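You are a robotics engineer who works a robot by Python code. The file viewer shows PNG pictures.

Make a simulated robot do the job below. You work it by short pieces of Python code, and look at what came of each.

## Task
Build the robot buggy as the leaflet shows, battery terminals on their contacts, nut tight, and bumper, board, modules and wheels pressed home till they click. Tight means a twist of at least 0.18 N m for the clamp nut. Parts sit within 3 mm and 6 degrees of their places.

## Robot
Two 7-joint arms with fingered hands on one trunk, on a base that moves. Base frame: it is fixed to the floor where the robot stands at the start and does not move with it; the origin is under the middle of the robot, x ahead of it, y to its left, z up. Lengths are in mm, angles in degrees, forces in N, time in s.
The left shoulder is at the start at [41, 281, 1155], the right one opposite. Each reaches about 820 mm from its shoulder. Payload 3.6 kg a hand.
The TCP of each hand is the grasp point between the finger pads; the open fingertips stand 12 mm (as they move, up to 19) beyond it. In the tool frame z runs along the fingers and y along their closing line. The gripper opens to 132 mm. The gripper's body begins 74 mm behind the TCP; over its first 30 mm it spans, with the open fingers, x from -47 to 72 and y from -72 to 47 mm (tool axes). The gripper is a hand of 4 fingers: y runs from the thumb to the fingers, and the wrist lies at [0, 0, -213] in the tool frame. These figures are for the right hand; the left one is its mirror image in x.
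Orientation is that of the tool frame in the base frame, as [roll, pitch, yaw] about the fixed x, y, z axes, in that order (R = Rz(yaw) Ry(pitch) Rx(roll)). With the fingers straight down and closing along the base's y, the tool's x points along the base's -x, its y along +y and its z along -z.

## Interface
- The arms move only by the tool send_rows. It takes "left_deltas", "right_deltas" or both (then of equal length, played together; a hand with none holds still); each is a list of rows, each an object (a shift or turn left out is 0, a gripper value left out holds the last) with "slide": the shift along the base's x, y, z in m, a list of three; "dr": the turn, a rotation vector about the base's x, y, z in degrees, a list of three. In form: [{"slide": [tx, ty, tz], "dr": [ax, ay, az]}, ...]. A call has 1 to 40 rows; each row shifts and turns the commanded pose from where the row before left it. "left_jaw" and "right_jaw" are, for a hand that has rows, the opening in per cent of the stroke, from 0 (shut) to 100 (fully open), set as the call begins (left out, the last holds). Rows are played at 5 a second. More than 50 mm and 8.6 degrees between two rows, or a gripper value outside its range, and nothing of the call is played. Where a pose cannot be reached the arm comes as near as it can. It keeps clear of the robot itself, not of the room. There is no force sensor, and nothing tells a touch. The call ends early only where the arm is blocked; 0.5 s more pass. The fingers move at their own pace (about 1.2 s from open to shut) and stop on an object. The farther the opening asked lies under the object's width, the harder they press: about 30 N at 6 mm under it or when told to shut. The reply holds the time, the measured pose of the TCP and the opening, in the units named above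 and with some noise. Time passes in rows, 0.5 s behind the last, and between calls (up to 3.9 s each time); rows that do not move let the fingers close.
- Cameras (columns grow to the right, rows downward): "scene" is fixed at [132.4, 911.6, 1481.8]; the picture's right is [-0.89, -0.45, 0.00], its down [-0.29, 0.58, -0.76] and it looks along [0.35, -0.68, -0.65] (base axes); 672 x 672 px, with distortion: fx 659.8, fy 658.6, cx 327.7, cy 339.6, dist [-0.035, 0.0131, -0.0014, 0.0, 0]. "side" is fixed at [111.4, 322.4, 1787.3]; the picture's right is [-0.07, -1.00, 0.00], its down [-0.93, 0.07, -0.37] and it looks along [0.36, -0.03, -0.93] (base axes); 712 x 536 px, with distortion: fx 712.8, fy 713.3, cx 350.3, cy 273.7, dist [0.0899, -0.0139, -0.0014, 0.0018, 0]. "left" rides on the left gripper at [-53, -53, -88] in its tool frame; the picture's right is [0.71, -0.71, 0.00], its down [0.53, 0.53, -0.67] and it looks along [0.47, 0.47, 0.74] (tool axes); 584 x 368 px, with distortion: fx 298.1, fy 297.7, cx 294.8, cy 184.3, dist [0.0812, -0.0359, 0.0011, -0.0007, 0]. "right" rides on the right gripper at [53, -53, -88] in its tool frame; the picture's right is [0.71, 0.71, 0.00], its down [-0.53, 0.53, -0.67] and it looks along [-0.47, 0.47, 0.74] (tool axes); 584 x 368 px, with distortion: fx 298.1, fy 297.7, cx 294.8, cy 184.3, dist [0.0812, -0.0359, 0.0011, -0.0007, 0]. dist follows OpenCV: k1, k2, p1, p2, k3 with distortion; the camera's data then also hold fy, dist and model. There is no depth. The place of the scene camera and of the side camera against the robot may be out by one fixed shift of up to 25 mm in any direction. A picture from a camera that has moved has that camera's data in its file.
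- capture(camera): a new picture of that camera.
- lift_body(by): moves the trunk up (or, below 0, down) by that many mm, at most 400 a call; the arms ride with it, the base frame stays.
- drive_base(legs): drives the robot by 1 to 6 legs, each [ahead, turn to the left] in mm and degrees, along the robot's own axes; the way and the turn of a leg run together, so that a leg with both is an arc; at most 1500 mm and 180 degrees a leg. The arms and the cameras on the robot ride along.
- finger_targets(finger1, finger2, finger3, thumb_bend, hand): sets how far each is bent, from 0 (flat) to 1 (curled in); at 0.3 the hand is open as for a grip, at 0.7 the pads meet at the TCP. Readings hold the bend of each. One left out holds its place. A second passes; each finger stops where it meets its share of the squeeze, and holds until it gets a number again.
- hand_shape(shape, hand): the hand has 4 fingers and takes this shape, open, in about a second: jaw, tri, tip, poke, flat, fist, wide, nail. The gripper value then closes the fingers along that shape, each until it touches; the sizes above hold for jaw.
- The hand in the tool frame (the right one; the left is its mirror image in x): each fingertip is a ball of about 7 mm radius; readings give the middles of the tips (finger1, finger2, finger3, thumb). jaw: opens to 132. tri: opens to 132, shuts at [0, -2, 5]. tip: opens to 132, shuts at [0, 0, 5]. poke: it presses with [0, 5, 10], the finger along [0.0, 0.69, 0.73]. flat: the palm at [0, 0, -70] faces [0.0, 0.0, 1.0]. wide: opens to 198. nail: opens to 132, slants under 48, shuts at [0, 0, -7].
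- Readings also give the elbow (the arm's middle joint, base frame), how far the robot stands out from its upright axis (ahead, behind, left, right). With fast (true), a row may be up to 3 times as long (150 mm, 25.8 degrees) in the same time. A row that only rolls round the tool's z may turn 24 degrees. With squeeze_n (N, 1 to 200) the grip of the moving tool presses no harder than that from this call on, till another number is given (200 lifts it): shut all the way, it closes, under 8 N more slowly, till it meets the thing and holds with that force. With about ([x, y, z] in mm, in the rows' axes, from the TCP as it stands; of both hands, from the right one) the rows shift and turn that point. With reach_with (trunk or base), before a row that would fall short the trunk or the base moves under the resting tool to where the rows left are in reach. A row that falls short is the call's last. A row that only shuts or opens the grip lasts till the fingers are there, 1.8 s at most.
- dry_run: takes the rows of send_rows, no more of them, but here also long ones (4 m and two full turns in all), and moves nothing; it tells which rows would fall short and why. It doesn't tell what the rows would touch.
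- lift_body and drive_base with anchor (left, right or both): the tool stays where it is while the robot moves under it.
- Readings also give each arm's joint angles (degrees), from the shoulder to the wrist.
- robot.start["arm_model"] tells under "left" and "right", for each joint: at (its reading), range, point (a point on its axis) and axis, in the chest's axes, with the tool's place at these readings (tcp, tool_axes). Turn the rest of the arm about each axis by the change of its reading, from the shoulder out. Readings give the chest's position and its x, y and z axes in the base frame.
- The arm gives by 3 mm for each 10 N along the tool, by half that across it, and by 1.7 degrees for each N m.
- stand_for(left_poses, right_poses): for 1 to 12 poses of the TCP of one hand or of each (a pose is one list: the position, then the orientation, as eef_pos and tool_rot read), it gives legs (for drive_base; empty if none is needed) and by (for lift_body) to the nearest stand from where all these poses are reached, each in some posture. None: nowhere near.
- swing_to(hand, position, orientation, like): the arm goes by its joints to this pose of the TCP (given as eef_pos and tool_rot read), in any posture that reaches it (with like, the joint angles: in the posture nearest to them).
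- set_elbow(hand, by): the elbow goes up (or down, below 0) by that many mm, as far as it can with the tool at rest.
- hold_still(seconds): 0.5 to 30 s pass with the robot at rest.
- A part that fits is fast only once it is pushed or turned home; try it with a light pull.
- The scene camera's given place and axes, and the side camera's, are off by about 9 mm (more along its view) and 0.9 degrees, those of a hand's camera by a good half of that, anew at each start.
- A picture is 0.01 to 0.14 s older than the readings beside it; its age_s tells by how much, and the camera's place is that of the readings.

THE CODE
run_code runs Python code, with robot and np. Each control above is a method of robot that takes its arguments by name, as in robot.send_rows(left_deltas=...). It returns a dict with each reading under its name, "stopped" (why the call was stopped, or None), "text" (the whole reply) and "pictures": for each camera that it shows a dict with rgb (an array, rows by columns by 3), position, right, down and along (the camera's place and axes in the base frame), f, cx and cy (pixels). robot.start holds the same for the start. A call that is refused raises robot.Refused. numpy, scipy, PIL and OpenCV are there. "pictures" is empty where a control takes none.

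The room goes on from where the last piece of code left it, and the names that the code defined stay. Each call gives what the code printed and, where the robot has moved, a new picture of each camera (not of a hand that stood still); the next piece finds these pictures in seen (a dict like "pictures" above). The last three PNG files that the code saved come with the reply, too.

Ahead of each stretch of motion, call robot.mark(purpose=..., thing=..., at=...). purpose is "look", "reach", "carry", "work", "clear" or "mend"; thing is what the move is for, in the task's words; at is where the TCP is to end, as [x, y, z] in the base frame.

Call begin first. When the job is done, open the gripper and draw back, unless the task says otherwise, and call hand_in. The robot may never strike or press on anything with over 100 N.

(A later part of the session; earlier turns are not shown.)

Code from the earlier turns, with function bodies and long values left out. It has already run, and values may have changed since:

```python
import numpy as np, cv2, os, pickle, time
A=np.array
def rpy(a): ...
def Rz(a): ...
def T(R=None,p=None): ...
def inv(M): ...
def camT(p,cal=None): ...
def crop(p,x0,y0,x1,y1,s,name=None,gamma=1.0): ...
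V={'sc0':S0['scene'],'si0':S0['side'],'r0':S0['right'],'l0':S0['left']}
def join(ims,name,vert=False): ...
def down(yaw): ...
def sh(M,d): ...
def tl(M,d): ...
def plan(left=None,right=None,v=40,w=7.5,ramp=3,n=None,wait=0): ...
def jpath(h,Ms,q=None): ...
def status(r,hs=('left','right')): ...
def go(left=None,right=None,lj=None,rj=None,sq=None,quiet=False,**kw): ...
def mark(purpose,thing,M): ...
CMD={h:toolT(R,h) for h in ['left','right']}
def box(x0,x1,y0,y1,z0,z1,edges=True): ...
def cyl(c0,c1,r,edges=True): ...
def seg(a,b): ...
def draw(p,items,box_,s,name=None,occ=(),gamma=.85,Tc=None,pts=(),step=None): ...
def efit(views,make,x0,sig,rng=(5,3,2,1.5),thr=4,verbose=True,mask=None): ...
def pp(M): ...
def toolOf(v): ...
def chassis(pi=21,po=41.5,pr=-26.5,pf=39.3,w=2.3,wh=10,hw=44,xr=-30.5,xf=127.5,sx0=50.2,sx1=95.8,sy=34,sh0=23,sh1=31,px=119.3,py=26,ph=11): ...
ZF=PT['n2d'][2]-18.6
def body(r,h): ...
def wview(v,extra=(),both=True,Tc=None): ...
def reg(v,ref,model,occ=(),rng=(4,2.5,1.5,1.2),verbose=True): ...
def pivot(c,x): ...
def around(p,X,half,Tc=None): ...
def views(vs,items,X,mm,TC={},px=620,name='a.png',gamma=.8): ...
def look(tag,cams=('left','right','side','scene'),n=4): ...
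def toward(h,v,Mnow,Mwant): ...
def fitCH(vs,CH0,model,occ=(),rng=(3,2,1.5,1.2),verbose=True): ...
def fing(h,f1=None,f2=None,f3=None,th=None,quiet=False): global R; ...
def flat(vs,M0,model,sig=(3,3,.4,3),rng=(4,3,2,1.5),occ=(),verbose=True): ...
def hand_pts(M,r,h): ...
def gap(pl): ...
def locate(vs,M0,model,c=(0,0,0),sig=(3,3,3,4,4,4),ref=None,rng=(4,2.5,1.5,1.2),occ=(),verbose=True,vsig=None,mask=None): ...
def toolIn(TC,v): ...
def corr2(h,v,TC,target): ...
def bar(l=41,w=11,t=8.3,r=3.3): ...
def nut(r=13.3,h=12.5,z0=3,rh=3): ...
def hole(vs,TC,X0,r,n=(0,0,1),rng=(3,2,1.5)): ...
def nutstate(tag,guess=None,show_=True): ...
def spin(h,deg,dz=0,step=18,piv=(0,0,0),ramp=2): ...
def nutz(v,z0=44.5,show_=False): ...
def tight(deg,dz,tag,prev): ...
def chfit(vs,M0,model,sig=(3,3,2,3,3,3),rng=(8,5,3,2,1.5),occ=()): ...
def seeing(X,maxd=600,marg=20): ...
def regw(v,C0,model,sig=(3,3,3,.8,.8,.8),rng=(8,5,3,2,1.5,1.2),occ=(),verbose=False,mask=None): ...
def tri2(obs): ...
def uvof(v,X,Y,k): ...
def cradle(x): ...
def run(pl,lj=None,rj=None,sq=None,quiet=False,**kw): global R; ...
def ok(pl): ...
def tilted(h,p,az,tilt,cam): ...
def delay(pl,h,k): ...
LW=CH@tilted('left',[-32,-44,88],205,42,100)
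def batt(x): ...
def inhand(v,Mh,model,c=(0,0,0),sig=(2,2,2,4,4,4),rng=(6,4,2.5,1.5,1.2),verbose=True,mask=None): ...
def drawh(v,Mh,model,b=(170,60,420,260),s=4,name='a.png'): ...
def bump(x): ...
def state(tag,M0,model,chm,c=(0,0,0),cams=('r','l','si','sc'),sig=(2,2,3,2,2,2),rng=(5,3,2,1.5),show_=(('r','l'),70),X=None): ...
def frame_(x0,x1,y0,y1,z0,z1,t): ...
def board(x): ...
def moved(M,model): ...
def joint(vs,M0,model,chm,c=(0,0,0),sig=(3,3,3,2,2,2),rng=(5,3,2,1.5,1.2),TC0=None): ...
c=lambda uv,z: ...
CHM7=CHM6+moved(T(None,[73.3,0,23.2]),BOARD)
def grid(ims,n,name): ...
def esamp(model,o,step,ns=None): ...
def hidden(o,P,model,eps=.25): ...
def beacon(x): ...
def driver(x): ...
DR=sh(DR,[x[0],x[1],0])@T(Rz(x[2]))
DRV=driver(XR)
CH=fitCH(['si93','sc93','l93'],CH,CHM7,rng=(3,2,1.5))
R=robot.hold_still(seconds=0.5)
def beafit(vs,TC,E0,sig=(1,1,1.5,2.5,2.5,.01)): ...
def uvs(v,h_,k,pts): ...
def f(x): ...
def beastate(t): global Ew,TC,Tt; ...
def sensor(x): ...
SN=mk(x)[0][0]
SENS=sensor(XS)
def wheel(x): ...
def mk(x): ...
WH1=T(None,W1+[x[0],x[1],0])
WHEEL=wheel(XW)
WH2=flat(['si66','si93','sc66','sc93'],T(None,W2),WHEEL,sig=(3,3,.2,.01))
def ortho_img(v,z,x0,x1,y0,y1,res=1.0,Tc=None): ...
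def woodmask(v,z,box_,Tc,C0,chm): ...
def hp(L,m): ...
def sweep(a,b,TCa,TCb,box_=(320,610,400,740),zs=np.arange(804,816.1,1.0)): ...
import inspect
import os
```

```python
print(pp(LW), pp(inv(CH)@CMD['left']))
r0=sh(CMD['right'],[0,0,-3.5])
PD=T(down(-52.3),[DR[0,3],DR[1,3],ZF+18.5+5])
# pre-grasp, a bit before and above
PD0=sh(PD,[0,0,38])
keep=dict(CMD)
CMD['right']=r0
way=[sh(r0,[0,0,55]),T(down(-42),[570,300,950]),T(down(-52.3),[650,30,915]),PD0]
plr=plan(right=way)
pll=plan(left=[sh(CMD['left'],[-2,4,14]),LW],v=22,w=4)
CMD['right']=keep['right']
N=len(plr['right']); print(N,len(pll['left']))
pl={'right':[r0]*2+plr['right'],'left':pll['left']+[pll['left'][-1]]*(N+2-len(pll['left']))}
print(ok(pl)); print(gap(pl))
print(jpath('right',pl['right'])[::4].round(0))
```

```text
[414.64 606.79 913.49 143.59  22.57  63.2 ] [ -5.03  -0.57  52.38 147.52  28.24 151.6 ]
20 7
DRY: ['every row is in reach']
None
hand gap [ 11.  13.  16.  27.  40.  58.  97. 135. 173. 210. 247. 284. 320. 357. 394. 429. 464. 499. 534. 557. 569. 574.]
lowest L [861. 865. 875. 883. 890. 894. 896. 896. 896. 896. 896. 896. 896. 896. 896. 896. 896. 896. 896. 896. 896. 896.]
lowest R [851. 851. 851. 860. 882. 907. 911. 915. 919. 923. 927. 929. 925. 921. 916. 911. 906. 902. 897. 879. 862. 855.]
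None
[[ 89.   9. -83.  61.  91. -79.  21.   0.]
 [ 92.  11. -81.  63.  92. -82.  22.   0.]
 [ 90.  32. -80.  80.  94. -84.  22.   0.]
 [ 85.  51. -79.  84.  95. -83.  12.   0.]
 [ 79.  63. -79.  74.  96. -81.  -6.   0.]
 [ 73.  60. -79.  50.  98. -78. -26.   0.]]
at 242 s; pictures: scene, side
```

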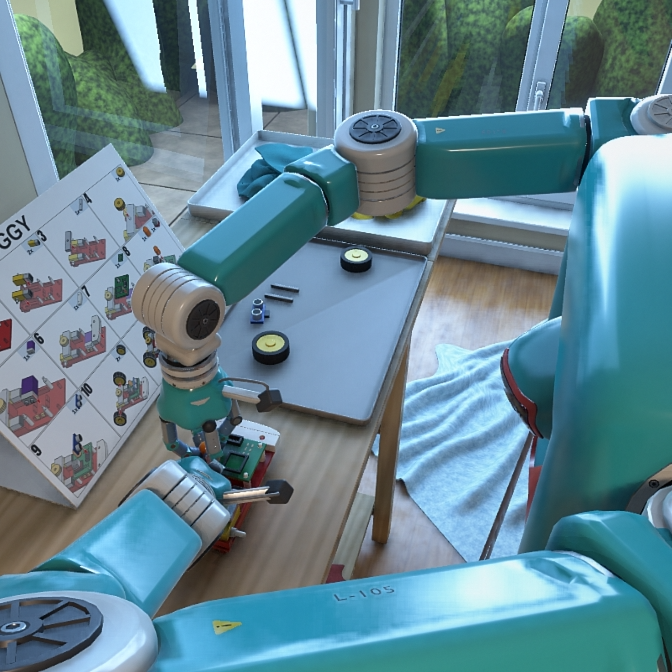

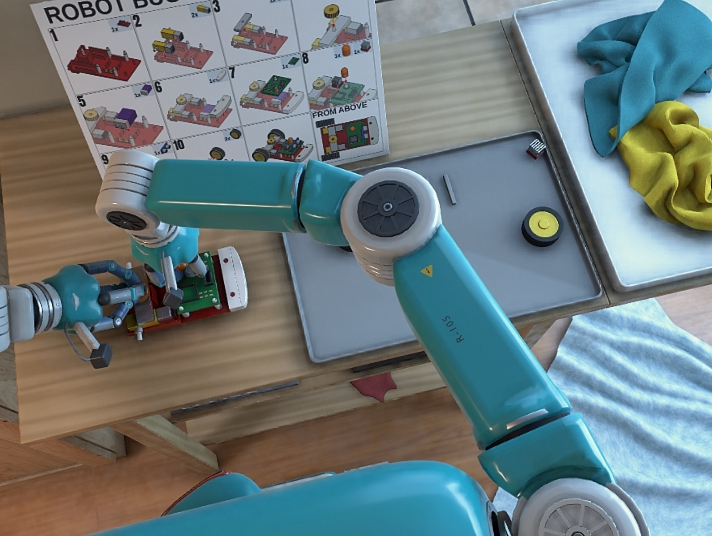

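```python
mark('clear','beacon',r0)
go(right=r0,n=2,quiet=True)
mark('reach','driver module',PD0)
pl={'right':[r0]*2+plr['right'],'left':pll['left']+[pll['left'][-1]]*(N+2-len(pll['left']))}
run(pl,rj=31)
look(103)
DR2,TC=locate(['r103'],DR,DRV,sig=(3,3,.5,.3,.3,4))
print(pp(DR2))
views(['r103'],[(DR2,DRV)],DR2[:3,3],50,TC,px=800)
```

```text
right pos [662.1   1.3 874.2] err [ 0.42  0.16 -0.36] [-0.46  0.27  0.2 ] open 30.2 jaw q [ 71.  59. -76.  47.  96. -79. -27.]
   tips [[22.4, 0.8, 5.1], [0.5, 23.5, 6.4], [-21.9, 0.1, 5.1], [-0.2, -21.8, 5.1]] bend [0.61, 0.6, 0.61, 0.61]
left pos [415.  608.5 914.5] err [0.36 1.71 1.01] [ 0.15  0.14 -0.18] open 4.1 jaw q [ 100.   66. -119.  128. -139.   15.  -92.]
   tips [[-9.2, 0.2, 5.8], [1.0, 9.0, 4.9], [9.2, 0.0, 5.2], [0.3, -9.2, 5.5]] bend [0.68, 0.69, 0.69, 0.69]
t 248.1 stopped None chest z 1150.8
fit [-0.14  0.19 -0.19  0.71 -0.11  0.14 -0.    0.   -0.02] | n [(162, 179)] med px [0.23]
[661.45   1.2  812.87   0.71  -0.11  37.84]
at 248 s; pictures: scene, right, left, side, a.png
```

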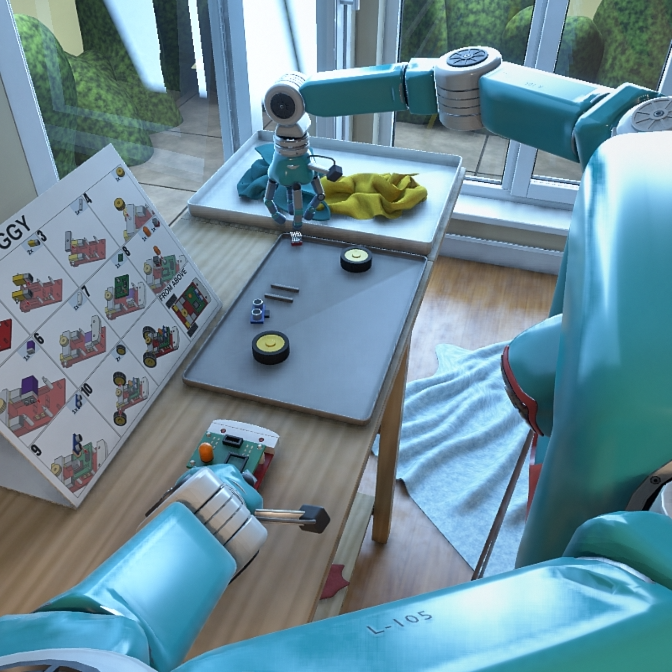

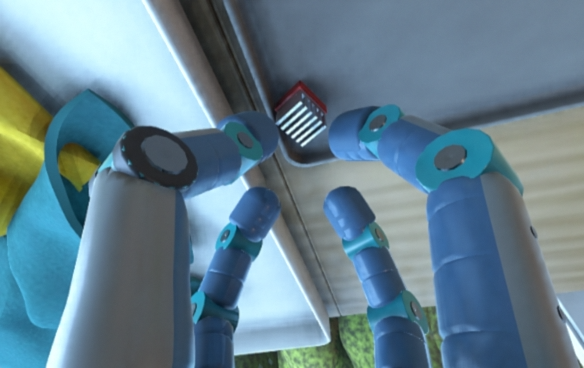

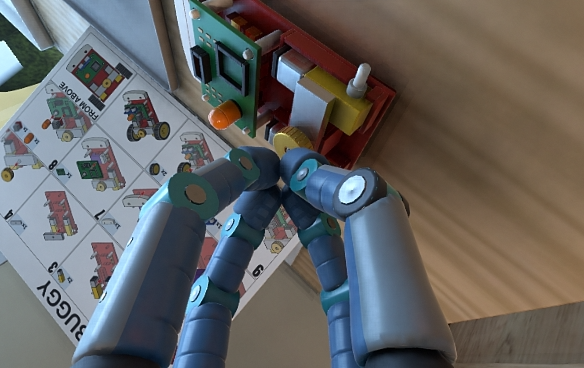

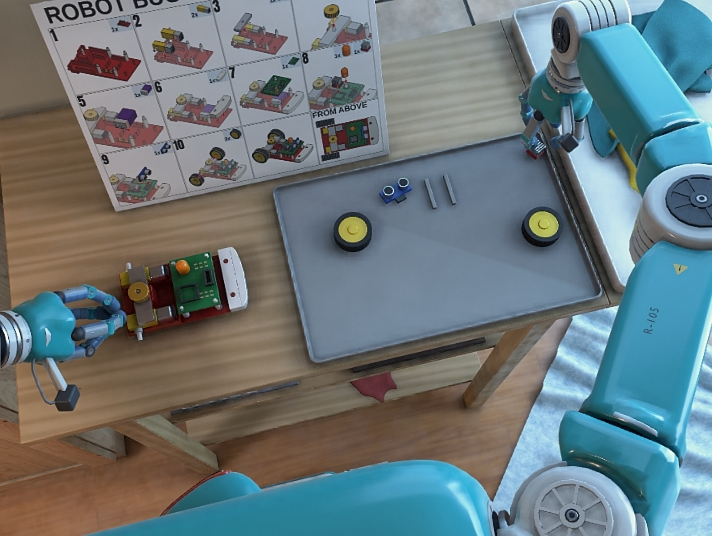

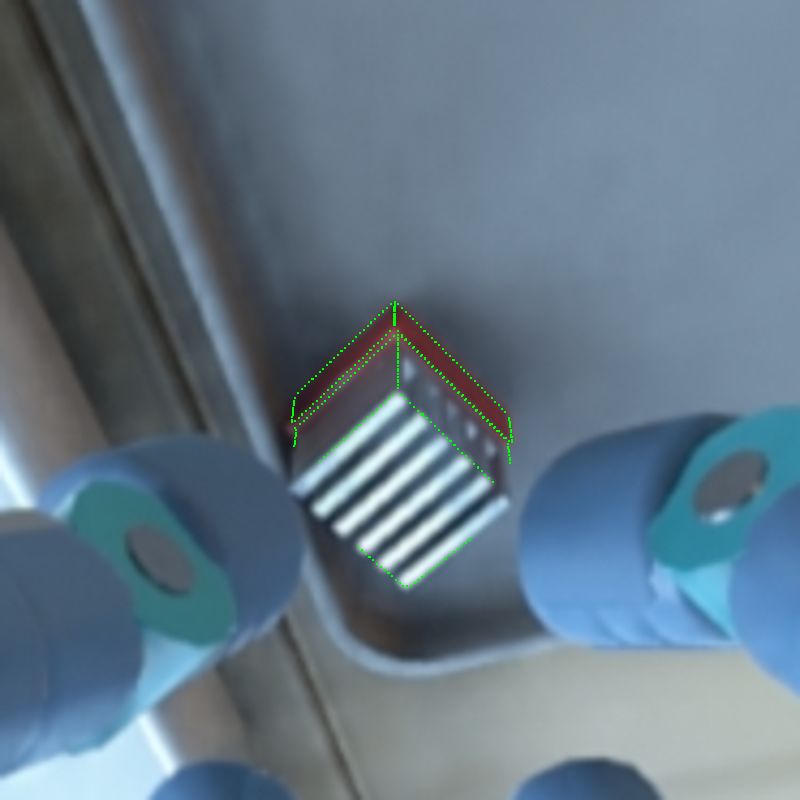

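```python
PD=T(down(-52.2),[661.5,1.2,ZF+23.4])
c=corr2('right','r103',TC,PD); print(pp(c),pp(CMD['right']))
mark('reach','driver module',c)
go(right=c,v=14,wait=1,quiet=True)
look(104,('right',))
DR3,TC4=locate(['r104'],DR,DRV,sig=(3,3,.5,.3,.3,4))
print('in tool',pp(inv(toolIn(TC4,'r104'))@DR3))
status(R,('right',))
views(['r104'],[(DR3,DRV)],DR3[:3,3],50,TC4,px=800)
```

```text
[661.03   1.5  838.21 179.51  -0.15 127.49] [661.68   1.14 874.56 180.     0.   127.7 ]
fit [-0.06  0.58 -0.76  0.12 -0.26 -0.04 -0.    0.   -0.07] | n [(160, 176)] med px [0.15]
in tool [  -1.34   -0.94   24.23 -179.93    0.03   89.86]
right pos [663.4   4.4 837.1] err [ 2.37  2.9  -1.11] [-0.32 -0.01  0.01] open 29.9 jaw q [ 69.  56. -78.  44.  98. -74. -28.]
   tips [[22.4, 0.8, 5.1], [0.5, 23.5, 6.4], [-20.7, 0.3, 5.8], [-0.2, -21.8, 5.1]] bend [0.61, 0.6, 0.61, 0.61]
t 249.5 stopped None chest z 1150.4
at 249 s; pictures: scene, right, side, a.png
```

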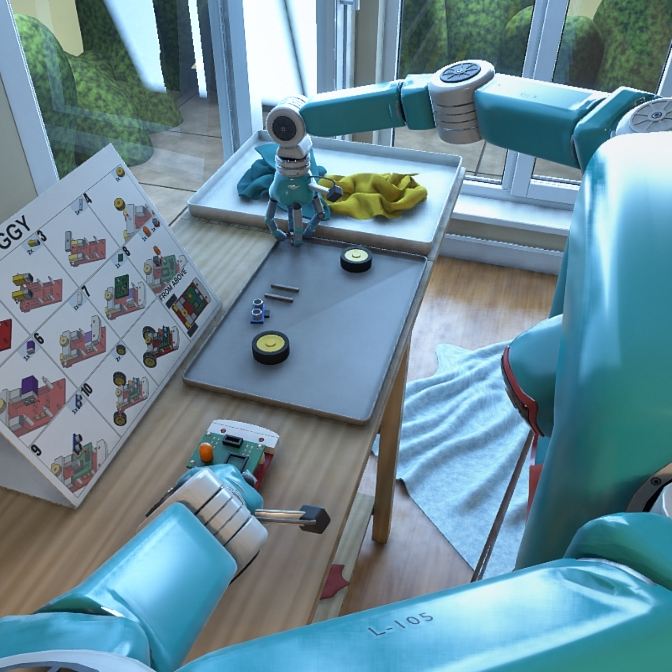

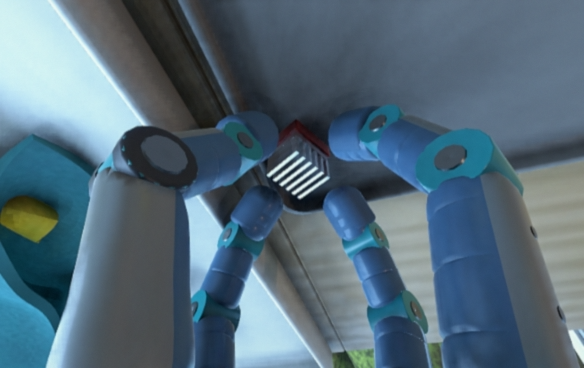

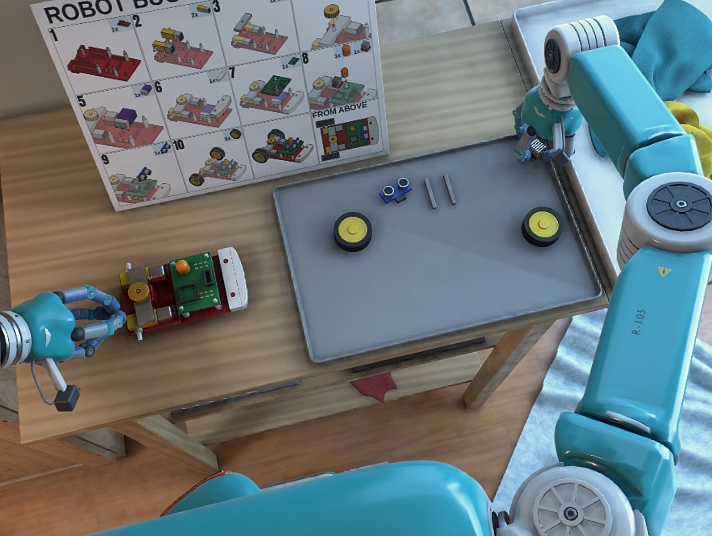

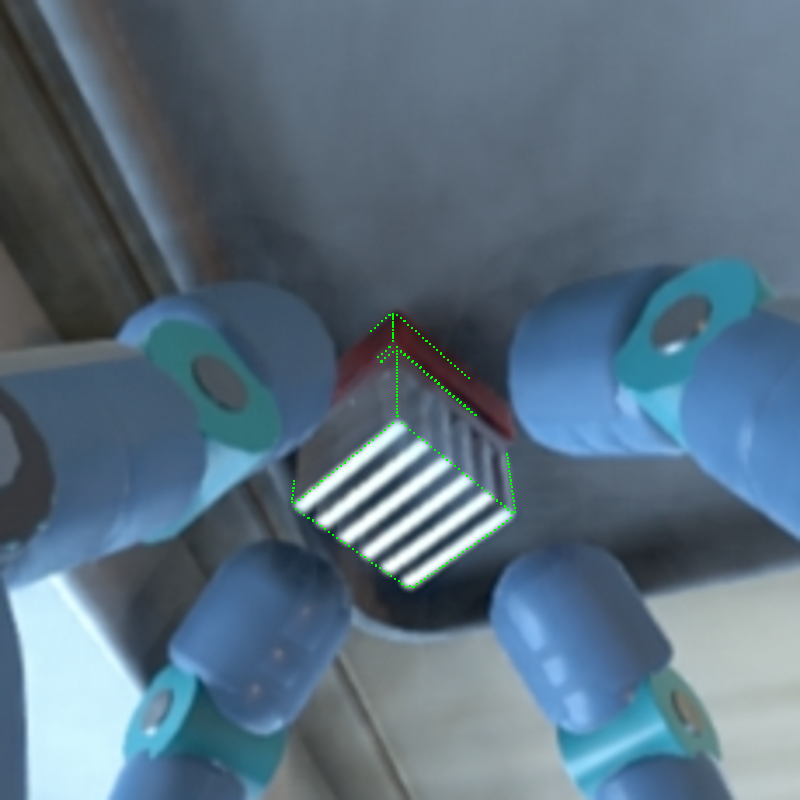

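```python
g=tl(CMD['right'],[-1.2,-.9,1.0])
run(plan(right=g,n=1,wait=4),rj=0,sq=25)
look(105,('right',))
Mh0=inv(toolIn(TC4,'r104'))@DR3; Mh0[:3,3]=[0,0,22.5]
MhD=inhand('r105',Mh0,DRV,c=(0,0,12))
print(pp(MhD))
drawh('r105',MhD,DRV,b=(220,80,380,240),s=5)
```

```text
right pos [662.    0.8 834.4] err [ 0.95  0.79 -2.8 ] [-0.14  0.26 -0.09] open 11.1 jaw q [ 69.  56. -78.  44.  98. -74. -29.]
   tips [[11.9, -0.7, 4.7], [-0.5, 13.0, 4.9], [-10.1, -0.2, 4.0], [-0.4, -12.2, 4.6]] bend [0.67, 0.66, 0.68, 0.66]
t 251.0 stopped None chest z 1150.3
fit [1.52 0.94 0.63 1.51 3.92 1.21] | n [(22, 22)] med px [0.1]
[   1.25    0.7    21.84 -178.38   -3.86   88.59]
at 251 s; pictures: scene, right, side, a.png
```

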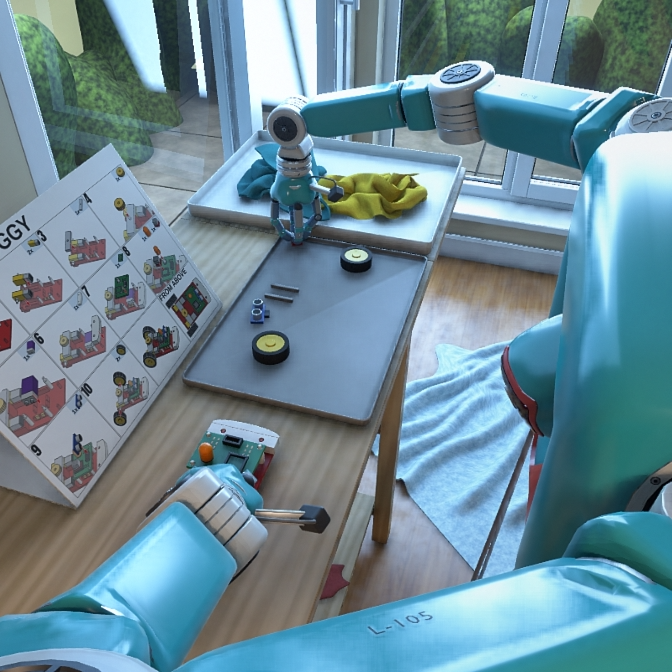

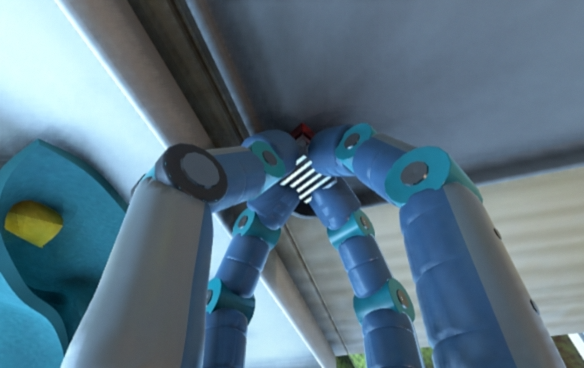

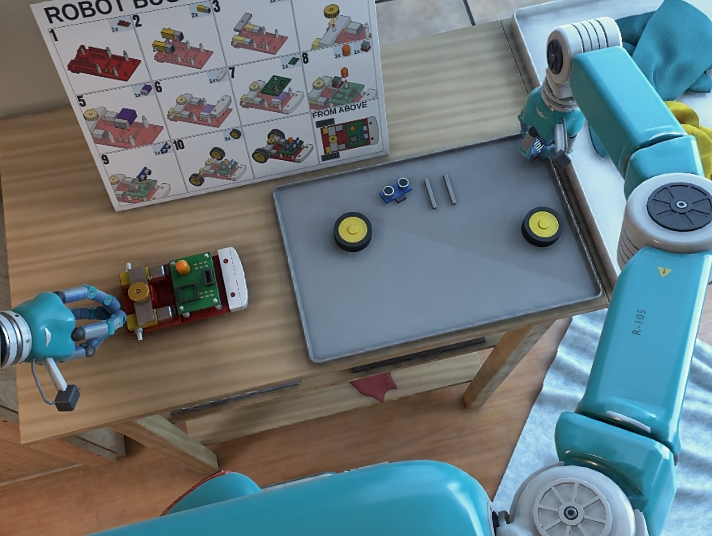

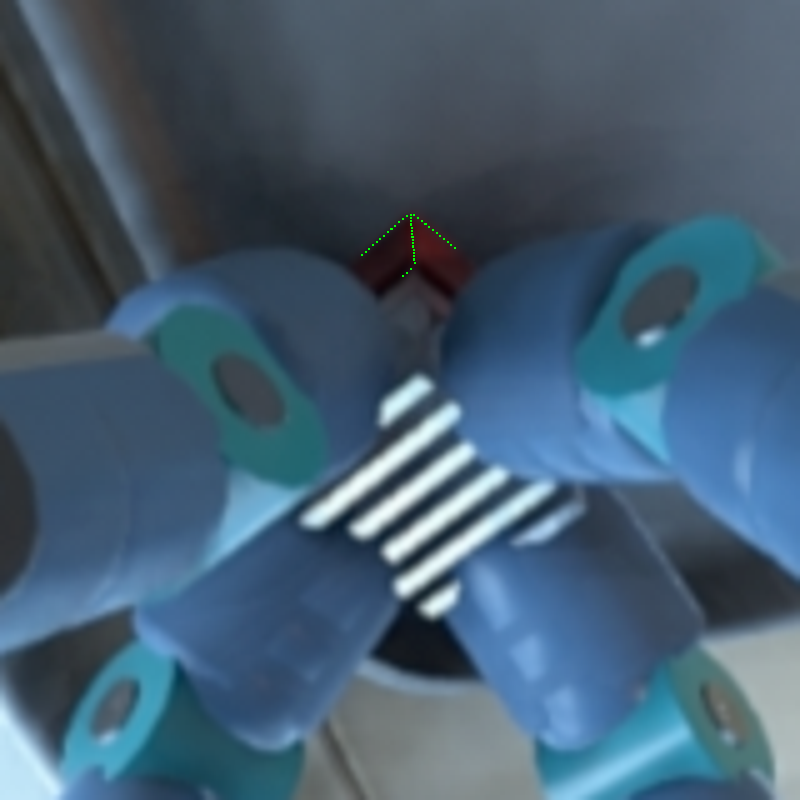

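```python
BEA=[cyl([63.36,21.13,28.9],[63.36,21.13,42.5],7.9),('sph',A([63.36,21.13,42.5]),7.9)]
CHM8=[m for m in CHM7[:-2]]+[cyl([63.39,21.21,26.78],[63.39,21.21,29],4.03,False)]+BEA
CHn,TCc=chfit(['l103','si103','sc103'],CH,CHM8) if False else (None,None)
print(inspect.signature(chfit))
r=fitCH(['l103','si103','sc103'],CH,CHM8); print(type(r))
CHn=r if isinstance(r,np.ndarray) else r[0]
print(pp(CHn),pp(CH))
# fins model
def drvf(w=1.5,hx=9.16,hy=8.11,top=20.19):
    m=[box(-9.83,9.83,-8.25,8.25,0,6.93),box(-hx,hx,-hy,hy,6.93,top-.01,False)]
    for x in np.linspace(-hx+w/2,hx-w/2,6):
        for s_ in(-1,1): m.append(seg([x+s_*w/2,-hy,top],[x+s_*w/2,hy,top]))
    for s_ in(-1,1):
        for t_ in(-1,1): m.append(seg([s_*hx,t_*hy,6.93],[s_*hx,t_*hy,top]))
    return m
DRVF=drvf()
views(['r104','l103'],[(DR3,DRVF),(CHn,CHM8)],DR3[:3,3],25,TC4,px=800,name='x.png') if False else None
im1=draw(V['r104'],[(DR3,DRVF)],around(V['r104'],DR3[:3,3]+[0,0,12],45,TC4['r104']),9,Tc=TC4['r104'])
im2=draw(V['l103'],[(CHn,CHM8)],(170,0,410,200),4)
join([im1,im2],'a.png')
```

```text
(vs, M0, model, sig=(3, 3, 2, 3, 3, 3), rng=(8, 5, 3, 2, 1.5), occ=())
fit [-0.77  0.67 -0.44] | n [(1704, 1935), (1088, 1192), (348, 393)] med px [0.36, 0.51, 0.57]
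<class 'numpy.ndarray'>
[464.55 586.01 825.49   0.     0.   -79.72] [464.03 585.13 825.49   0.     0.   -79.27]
at 251 s; pictures: a.png
```

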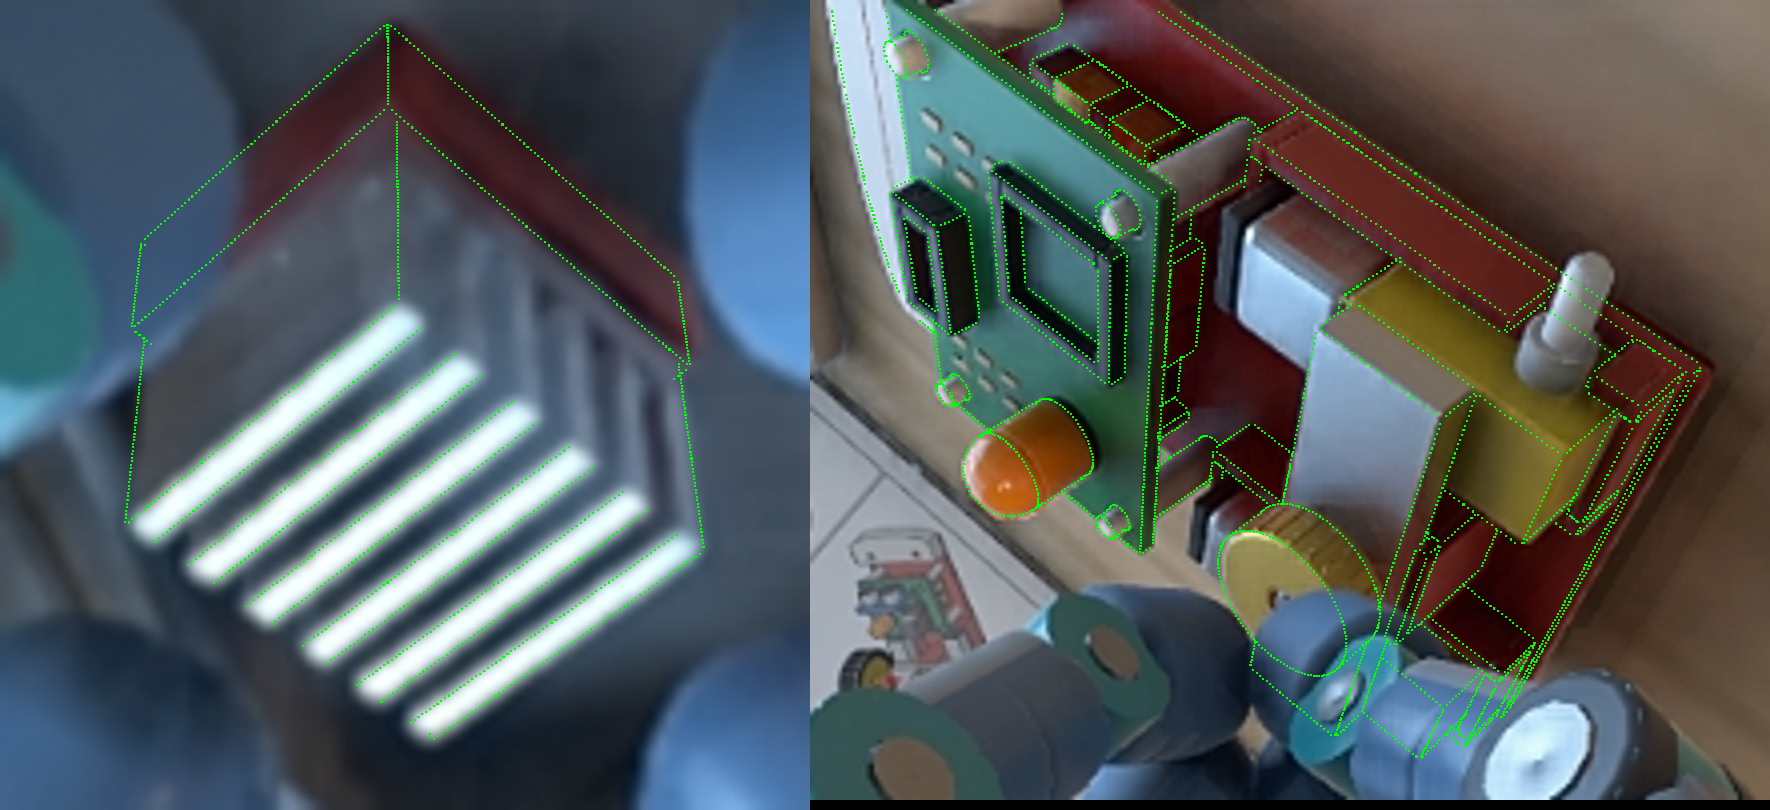

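```python
CH=CHn
MhD=T(rpy([180,0,90]),[.6,.3,22])
SDR=lambda dz=0:CH@T(Rz(180),[63.36,-14.9,26.78+dz])
tgt=SDR(14)@inv(MhD); print(pp(tgt))
tgt=sh(tgt,[0,0,2])
c=CMD['right']
way=[sh(c,[-3,5,45]),T(down(-25),[570,260,935]),sh(tgt,[6,-25,28]),tgt]
pl=plan(right=way); print(len(pl['right'])); ok(pl); gap({'right':pl['right'],'left':[CMD['left']]*len(pl['right'])})
```

```text
[ 461.84  520.82  888.27  180.     -0.   -169.72]
19
DRY: ['every row is in reach']
hand gap [575. 573. 571. 552. 519. 483. 445. 406. 369. 331. 292. 253. 213. 174. 132.  91.  56.  39.  32.]
lowest L [894. 894. 894. 894. 894. 894. 894. 894. 894. 894. 894. 894. 894. 894. 894. 894. 894. 894. 894.]
lowest R [818. 827. 849. 867. 875. 882. 890. 898. 905. 913. 913. 911. 908. 906. 903. 900. 893. 877. 871.]
at 251 s; pictures: scene, side
```

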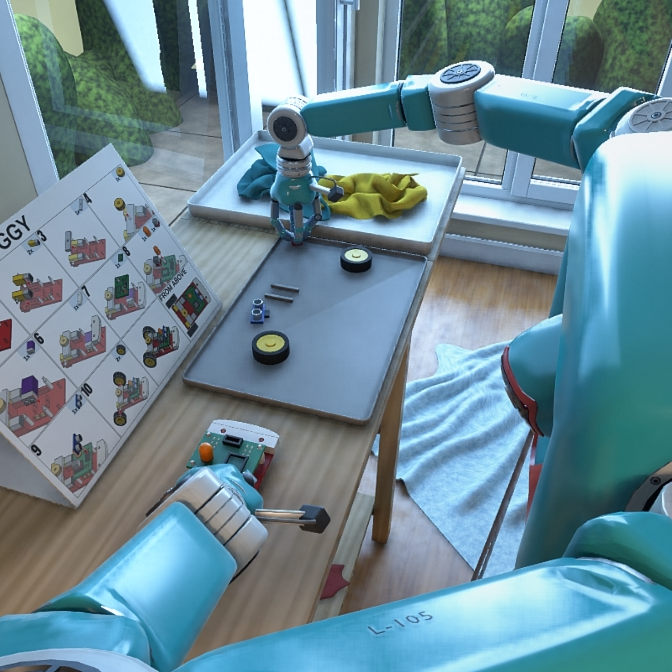

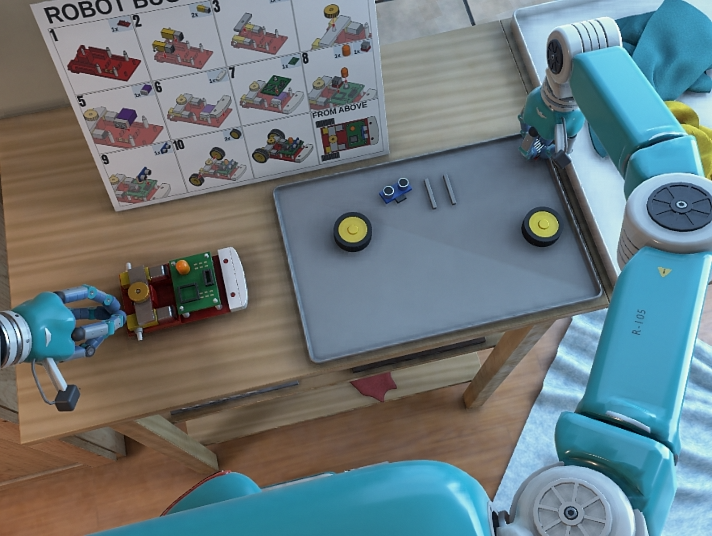

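```python
mark('carry','driver module',tgt)
run(pl)
look(106)
M0=toolOf('r106')@MhD
M,TC=joint(['r106','l106'],M0,DRVF,CHM8,c=(0,0,12))
print('rel',pp(inv(SDR())@M))
views(['r106','l106'],[(M,DRVF),(CH,CHM8)],M[:3,3],45,TC,px=900)
```

```text
right pos [463.1 523.2 889.7] err [ 1.26  2.38 -0.57] [-0.24 -0.35 -0.28] open 11.1 jaw q [ 90.  12. -82.  73.  90. -81. -14.]
   tips [[11.9, -0.7, 4.7], [-0.5, 13.0, 4.9], [-10.1, -0.2, 4.0], [-0.4, -12.2, 4.6]] bend [0.67, 0.66, 0.68, 0.66]
t 255.0 stopped None chest z 1149.5
part in chassis [ 62.65 -12.66  42.6   -0.87  -0.25 179.13]
  r106 tool in chassis [ 63.29 -11.96  63.86 179.43   0.42 -89.9 ] cmd [ 63.66 -14.3   64.78] in part [ -0.54  -1.04  21.25 179.67  -0.46  90.97]
  l106 tool in chassis [-29.2  -44.17  88.23 144.03  22.5  142.9 ] cmd [-29.36 -45.39  88.  ] in part [ 91.55  32.21  45.73 144.64  23.22 -35.99]
rel [ 0.71 -2.24 15.82 -0.87 -0.25 -0.87]
at 255 s; pictures: scene, right, side, a.png
```

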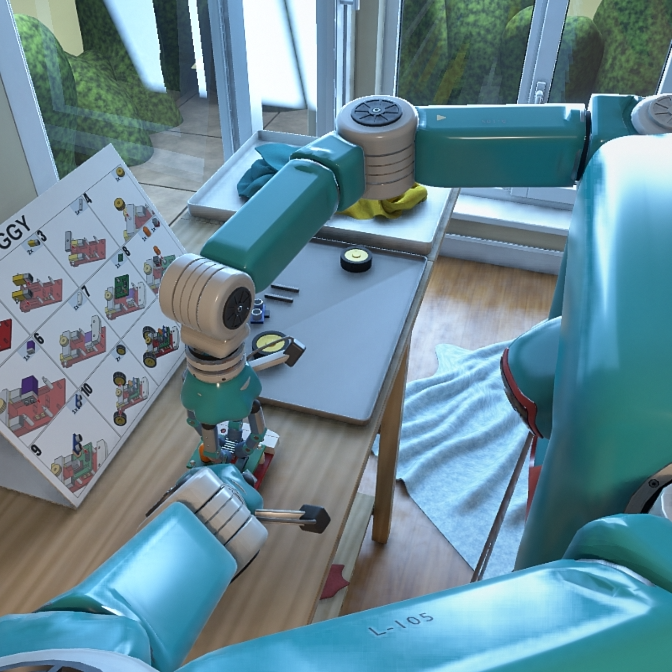

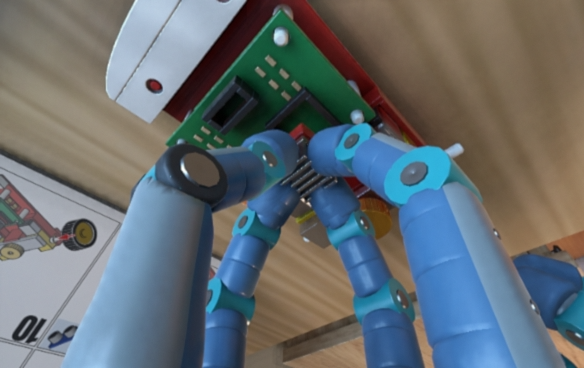

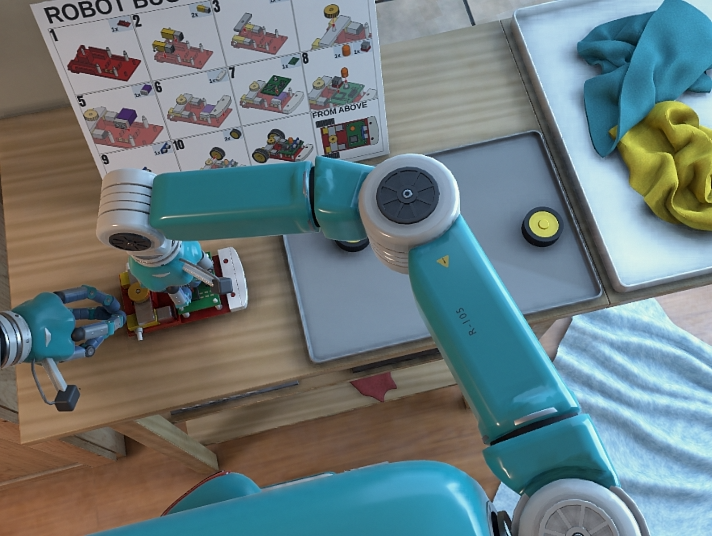

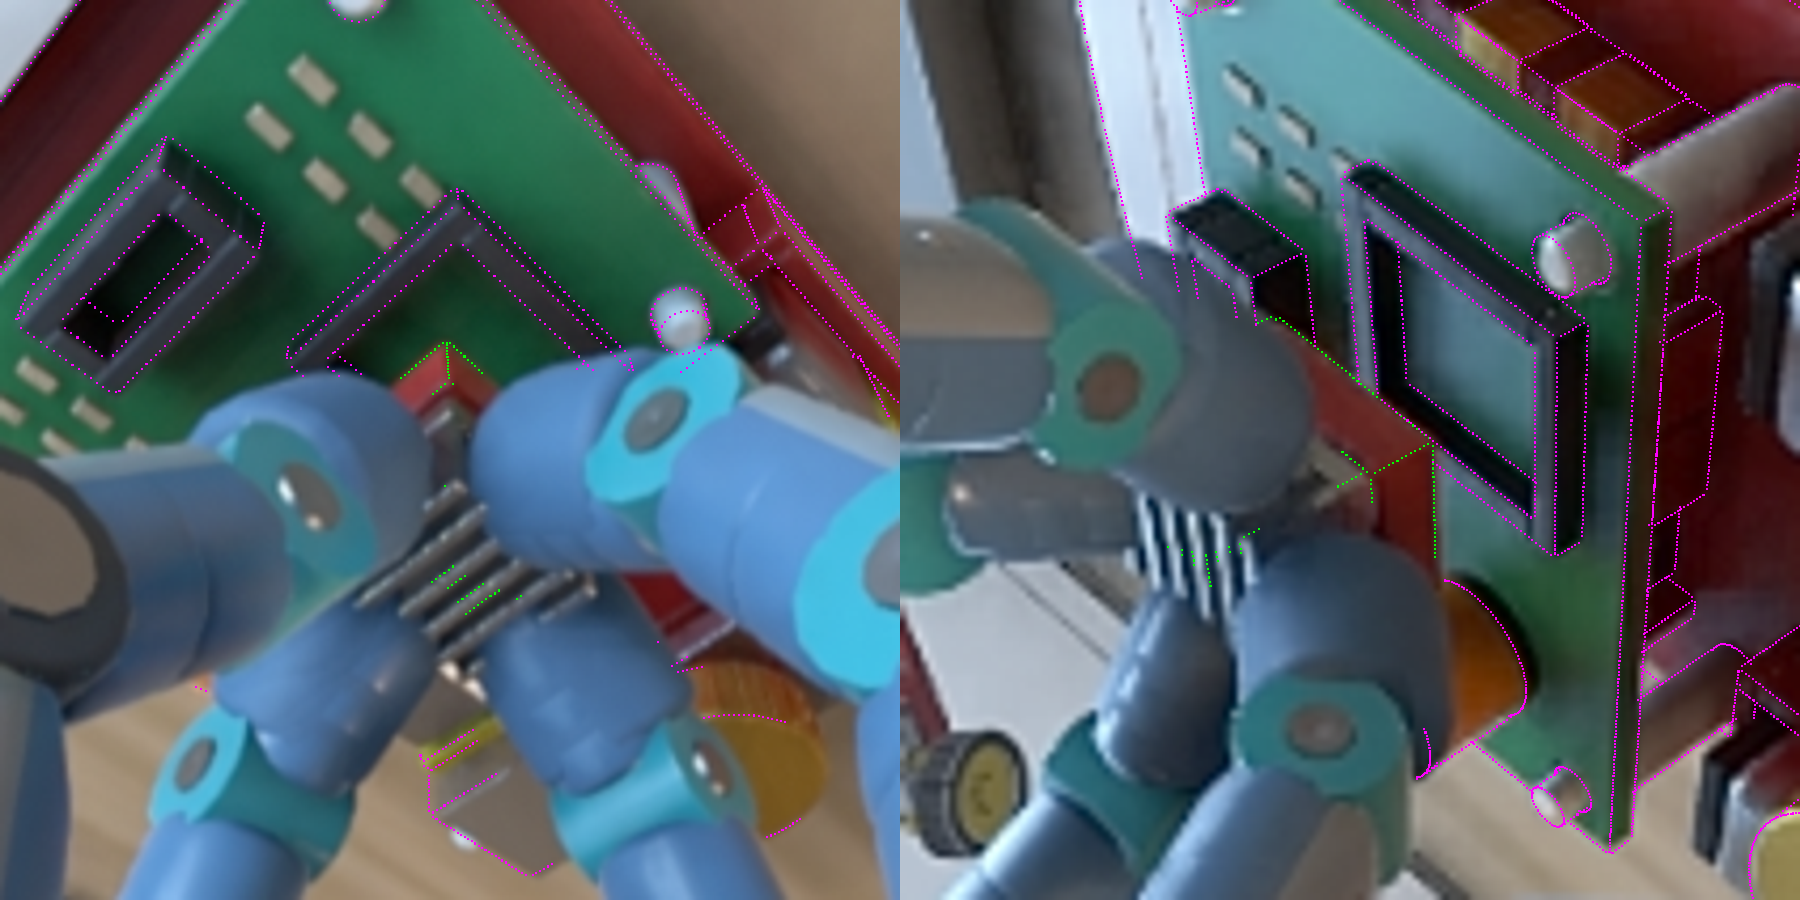

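```python
def drv2(p):
    bx,by,bh,hx,hy,top,w=p
    m=[box(-bx,bx,-by,by,0,bh),box(-hx,hx,-hy,hy,bh,top-.01,False)]
    for x in np.linspace(-hx+w/2,hx-w/2,6):
        for s_ in(-1,1): m.append(seg([x+s_*w/2,-hy,top],[x+s_*w/2,hy,top]))
        for t_ in(-1,1): m.append(seg([x-w/2,t_*hy,top],[x+w/2,t_*hy,top]))
    for s_ in(-1,1):
        for t_ in(-1,1): m.append(seg([s_*hx,t_*hy,bh+3],[s_*hx,t_*hy,top]))
    return m
vs=['r103','r104','r67','r66']
p0=A([10,8.8,6.5,9.16,8.11,20.19,1.6])
def mk(x):
    m=drv2(x[:7]); return [(sh(DR@T(Rz(x[7])),x[8+3*i:11+3*i]),m) for i in range(len(vs))]
x=efit([wview(v) for v in vs],mk,np.r_[p0,0,np.zeros(3*len(vs))],np.r_[np.ones(7)*.7,2,np.ones(3*len(vs))*.4],rng=(3,2,1.5,1.2),thr=2.5)
ims=[draw(V[v],[it],around(V[v],DR[:3,3]+[0,0,11],int(17*298/np.linalg.norm(camT(V[v])[:3,3]-DR[:3,3]))+6),450/(int(17*298/np.linalg.norm(camT(V[v])[:3,3]-DR[:3,3]))+6),gamma=.6) for v,it in zip(vs,mk(x))]
grid(ims[:2],2,'a.png')
```

```text
fit [ 9.84  8.51  7.21  9.15  8.09 20.04  1.66 -0.12 -0.13 -0.2  -0.08 -0.72  0.36 -0.39  0.94 -0.21  0.45  1.1   0.18  0.45] | n [(258, 268), (311, 313), (292, 299), (240, 247)] med px [0.1, 0.09, 0.12, 0.17]
at 255 s; pictures: a.png
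```

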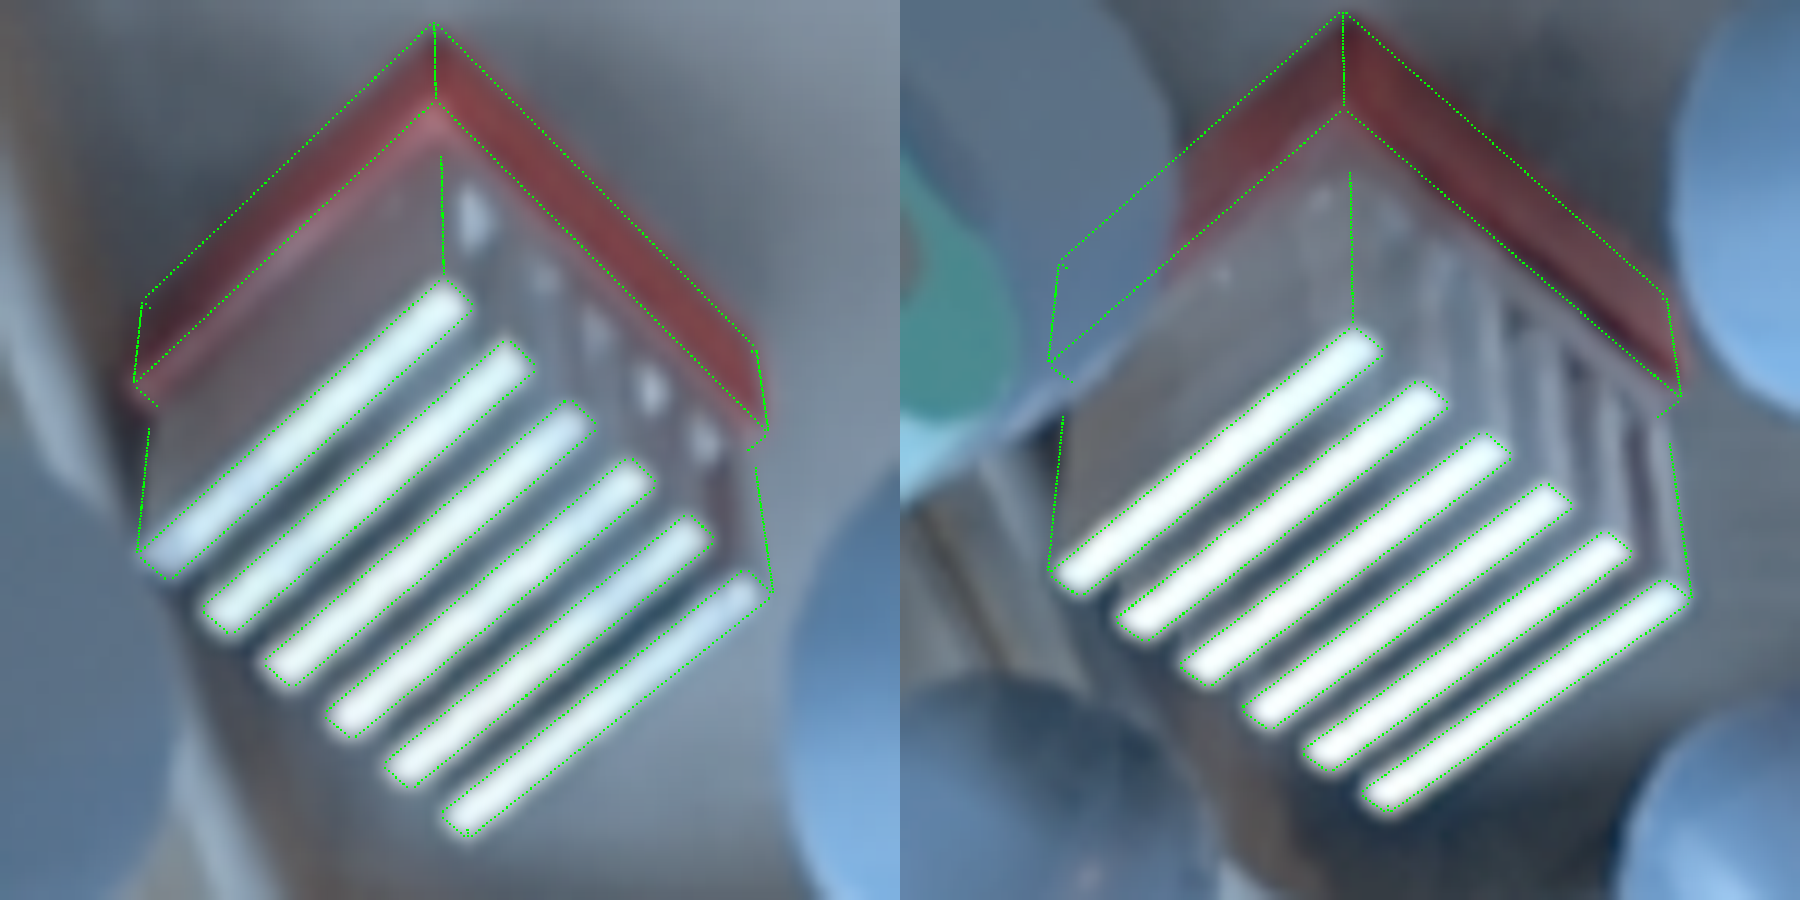

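```python
DRVF=drv2([10,8.9,6.6,9.1,8.05,20.05,1.6])
M,TC=joint(['r106','l106'],M,DRVF,CHM8,c=(0,0,12),TC0=TC)
MhD=inv(toolIn(TC,'r106'))@M; print(pp(MhD))
c=corr2('right','r106',TC,SDR(5.5)@inv(MhD)); print(pp(c),pp(CMD['right']))
mark('carry','driver module',c)
go(right=c,v=6,quiet=True)
look(107,('right','left'))
M,TC=joint(['r107','l107'],SDR(5.5),DRVF,CHM8,c=(0,0,12))
print('rel',pp(inv(SDR())@M))
views(['r107','l107'],[(M,DRVF),(CH,CHM8)],M[:3,3],35,TC,px=900)
```

```text
part in chassis [  62.45  -12.16   42.68   -0.67   -0.88 -179.84]
  r106 tool in chassis [ 63.42 -12.01  63.94 179.28   0.46 -89.87] cmd [ 63.66 -14.3   64.78] in part [  -0.64   -0.39   21.27 -179.84   -0.2    89.97]
  l106 tool in chassis [-29.16 -44.17  88.32 144.08  22.49 142.92] cmd [-29.36 -45.39  88.  ] in part [ 92.39  31.23  44.59 144.08  23.59 -37.23]
[  0.32   0.7   21.26 179.8    0.16  89.97]
[ 459.5   519.82  879.91 -179.12   -0.67 -169.88] [ 461.84  520.82  890.27  180.     -0.   -169.72]
part in chassis [  62.73  -16.03   30.92    2.31   -0.03 -179.85]
  r107 tool in chassis [  63.5   -15.52   52.4  -179.81   -0.31  -89.9 ] cmd [ 64.23 -16.79  54.42] in part [  -0.76    0.35   21.48 -179.78    2.     89.95]
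  l107 tool in chassis [-29.19 -44.41  87.95 143.91  22.49 142.88] cmd [-29.36 -45.39  88.  ] in part [ 92.04  30.4   55.79 141.92  21.1  -38.01]
rel [ 0.63  1.13  4.14  2.31 -0.03  0.15]
at 256 s; pictures: scene, right, side, a.png
```

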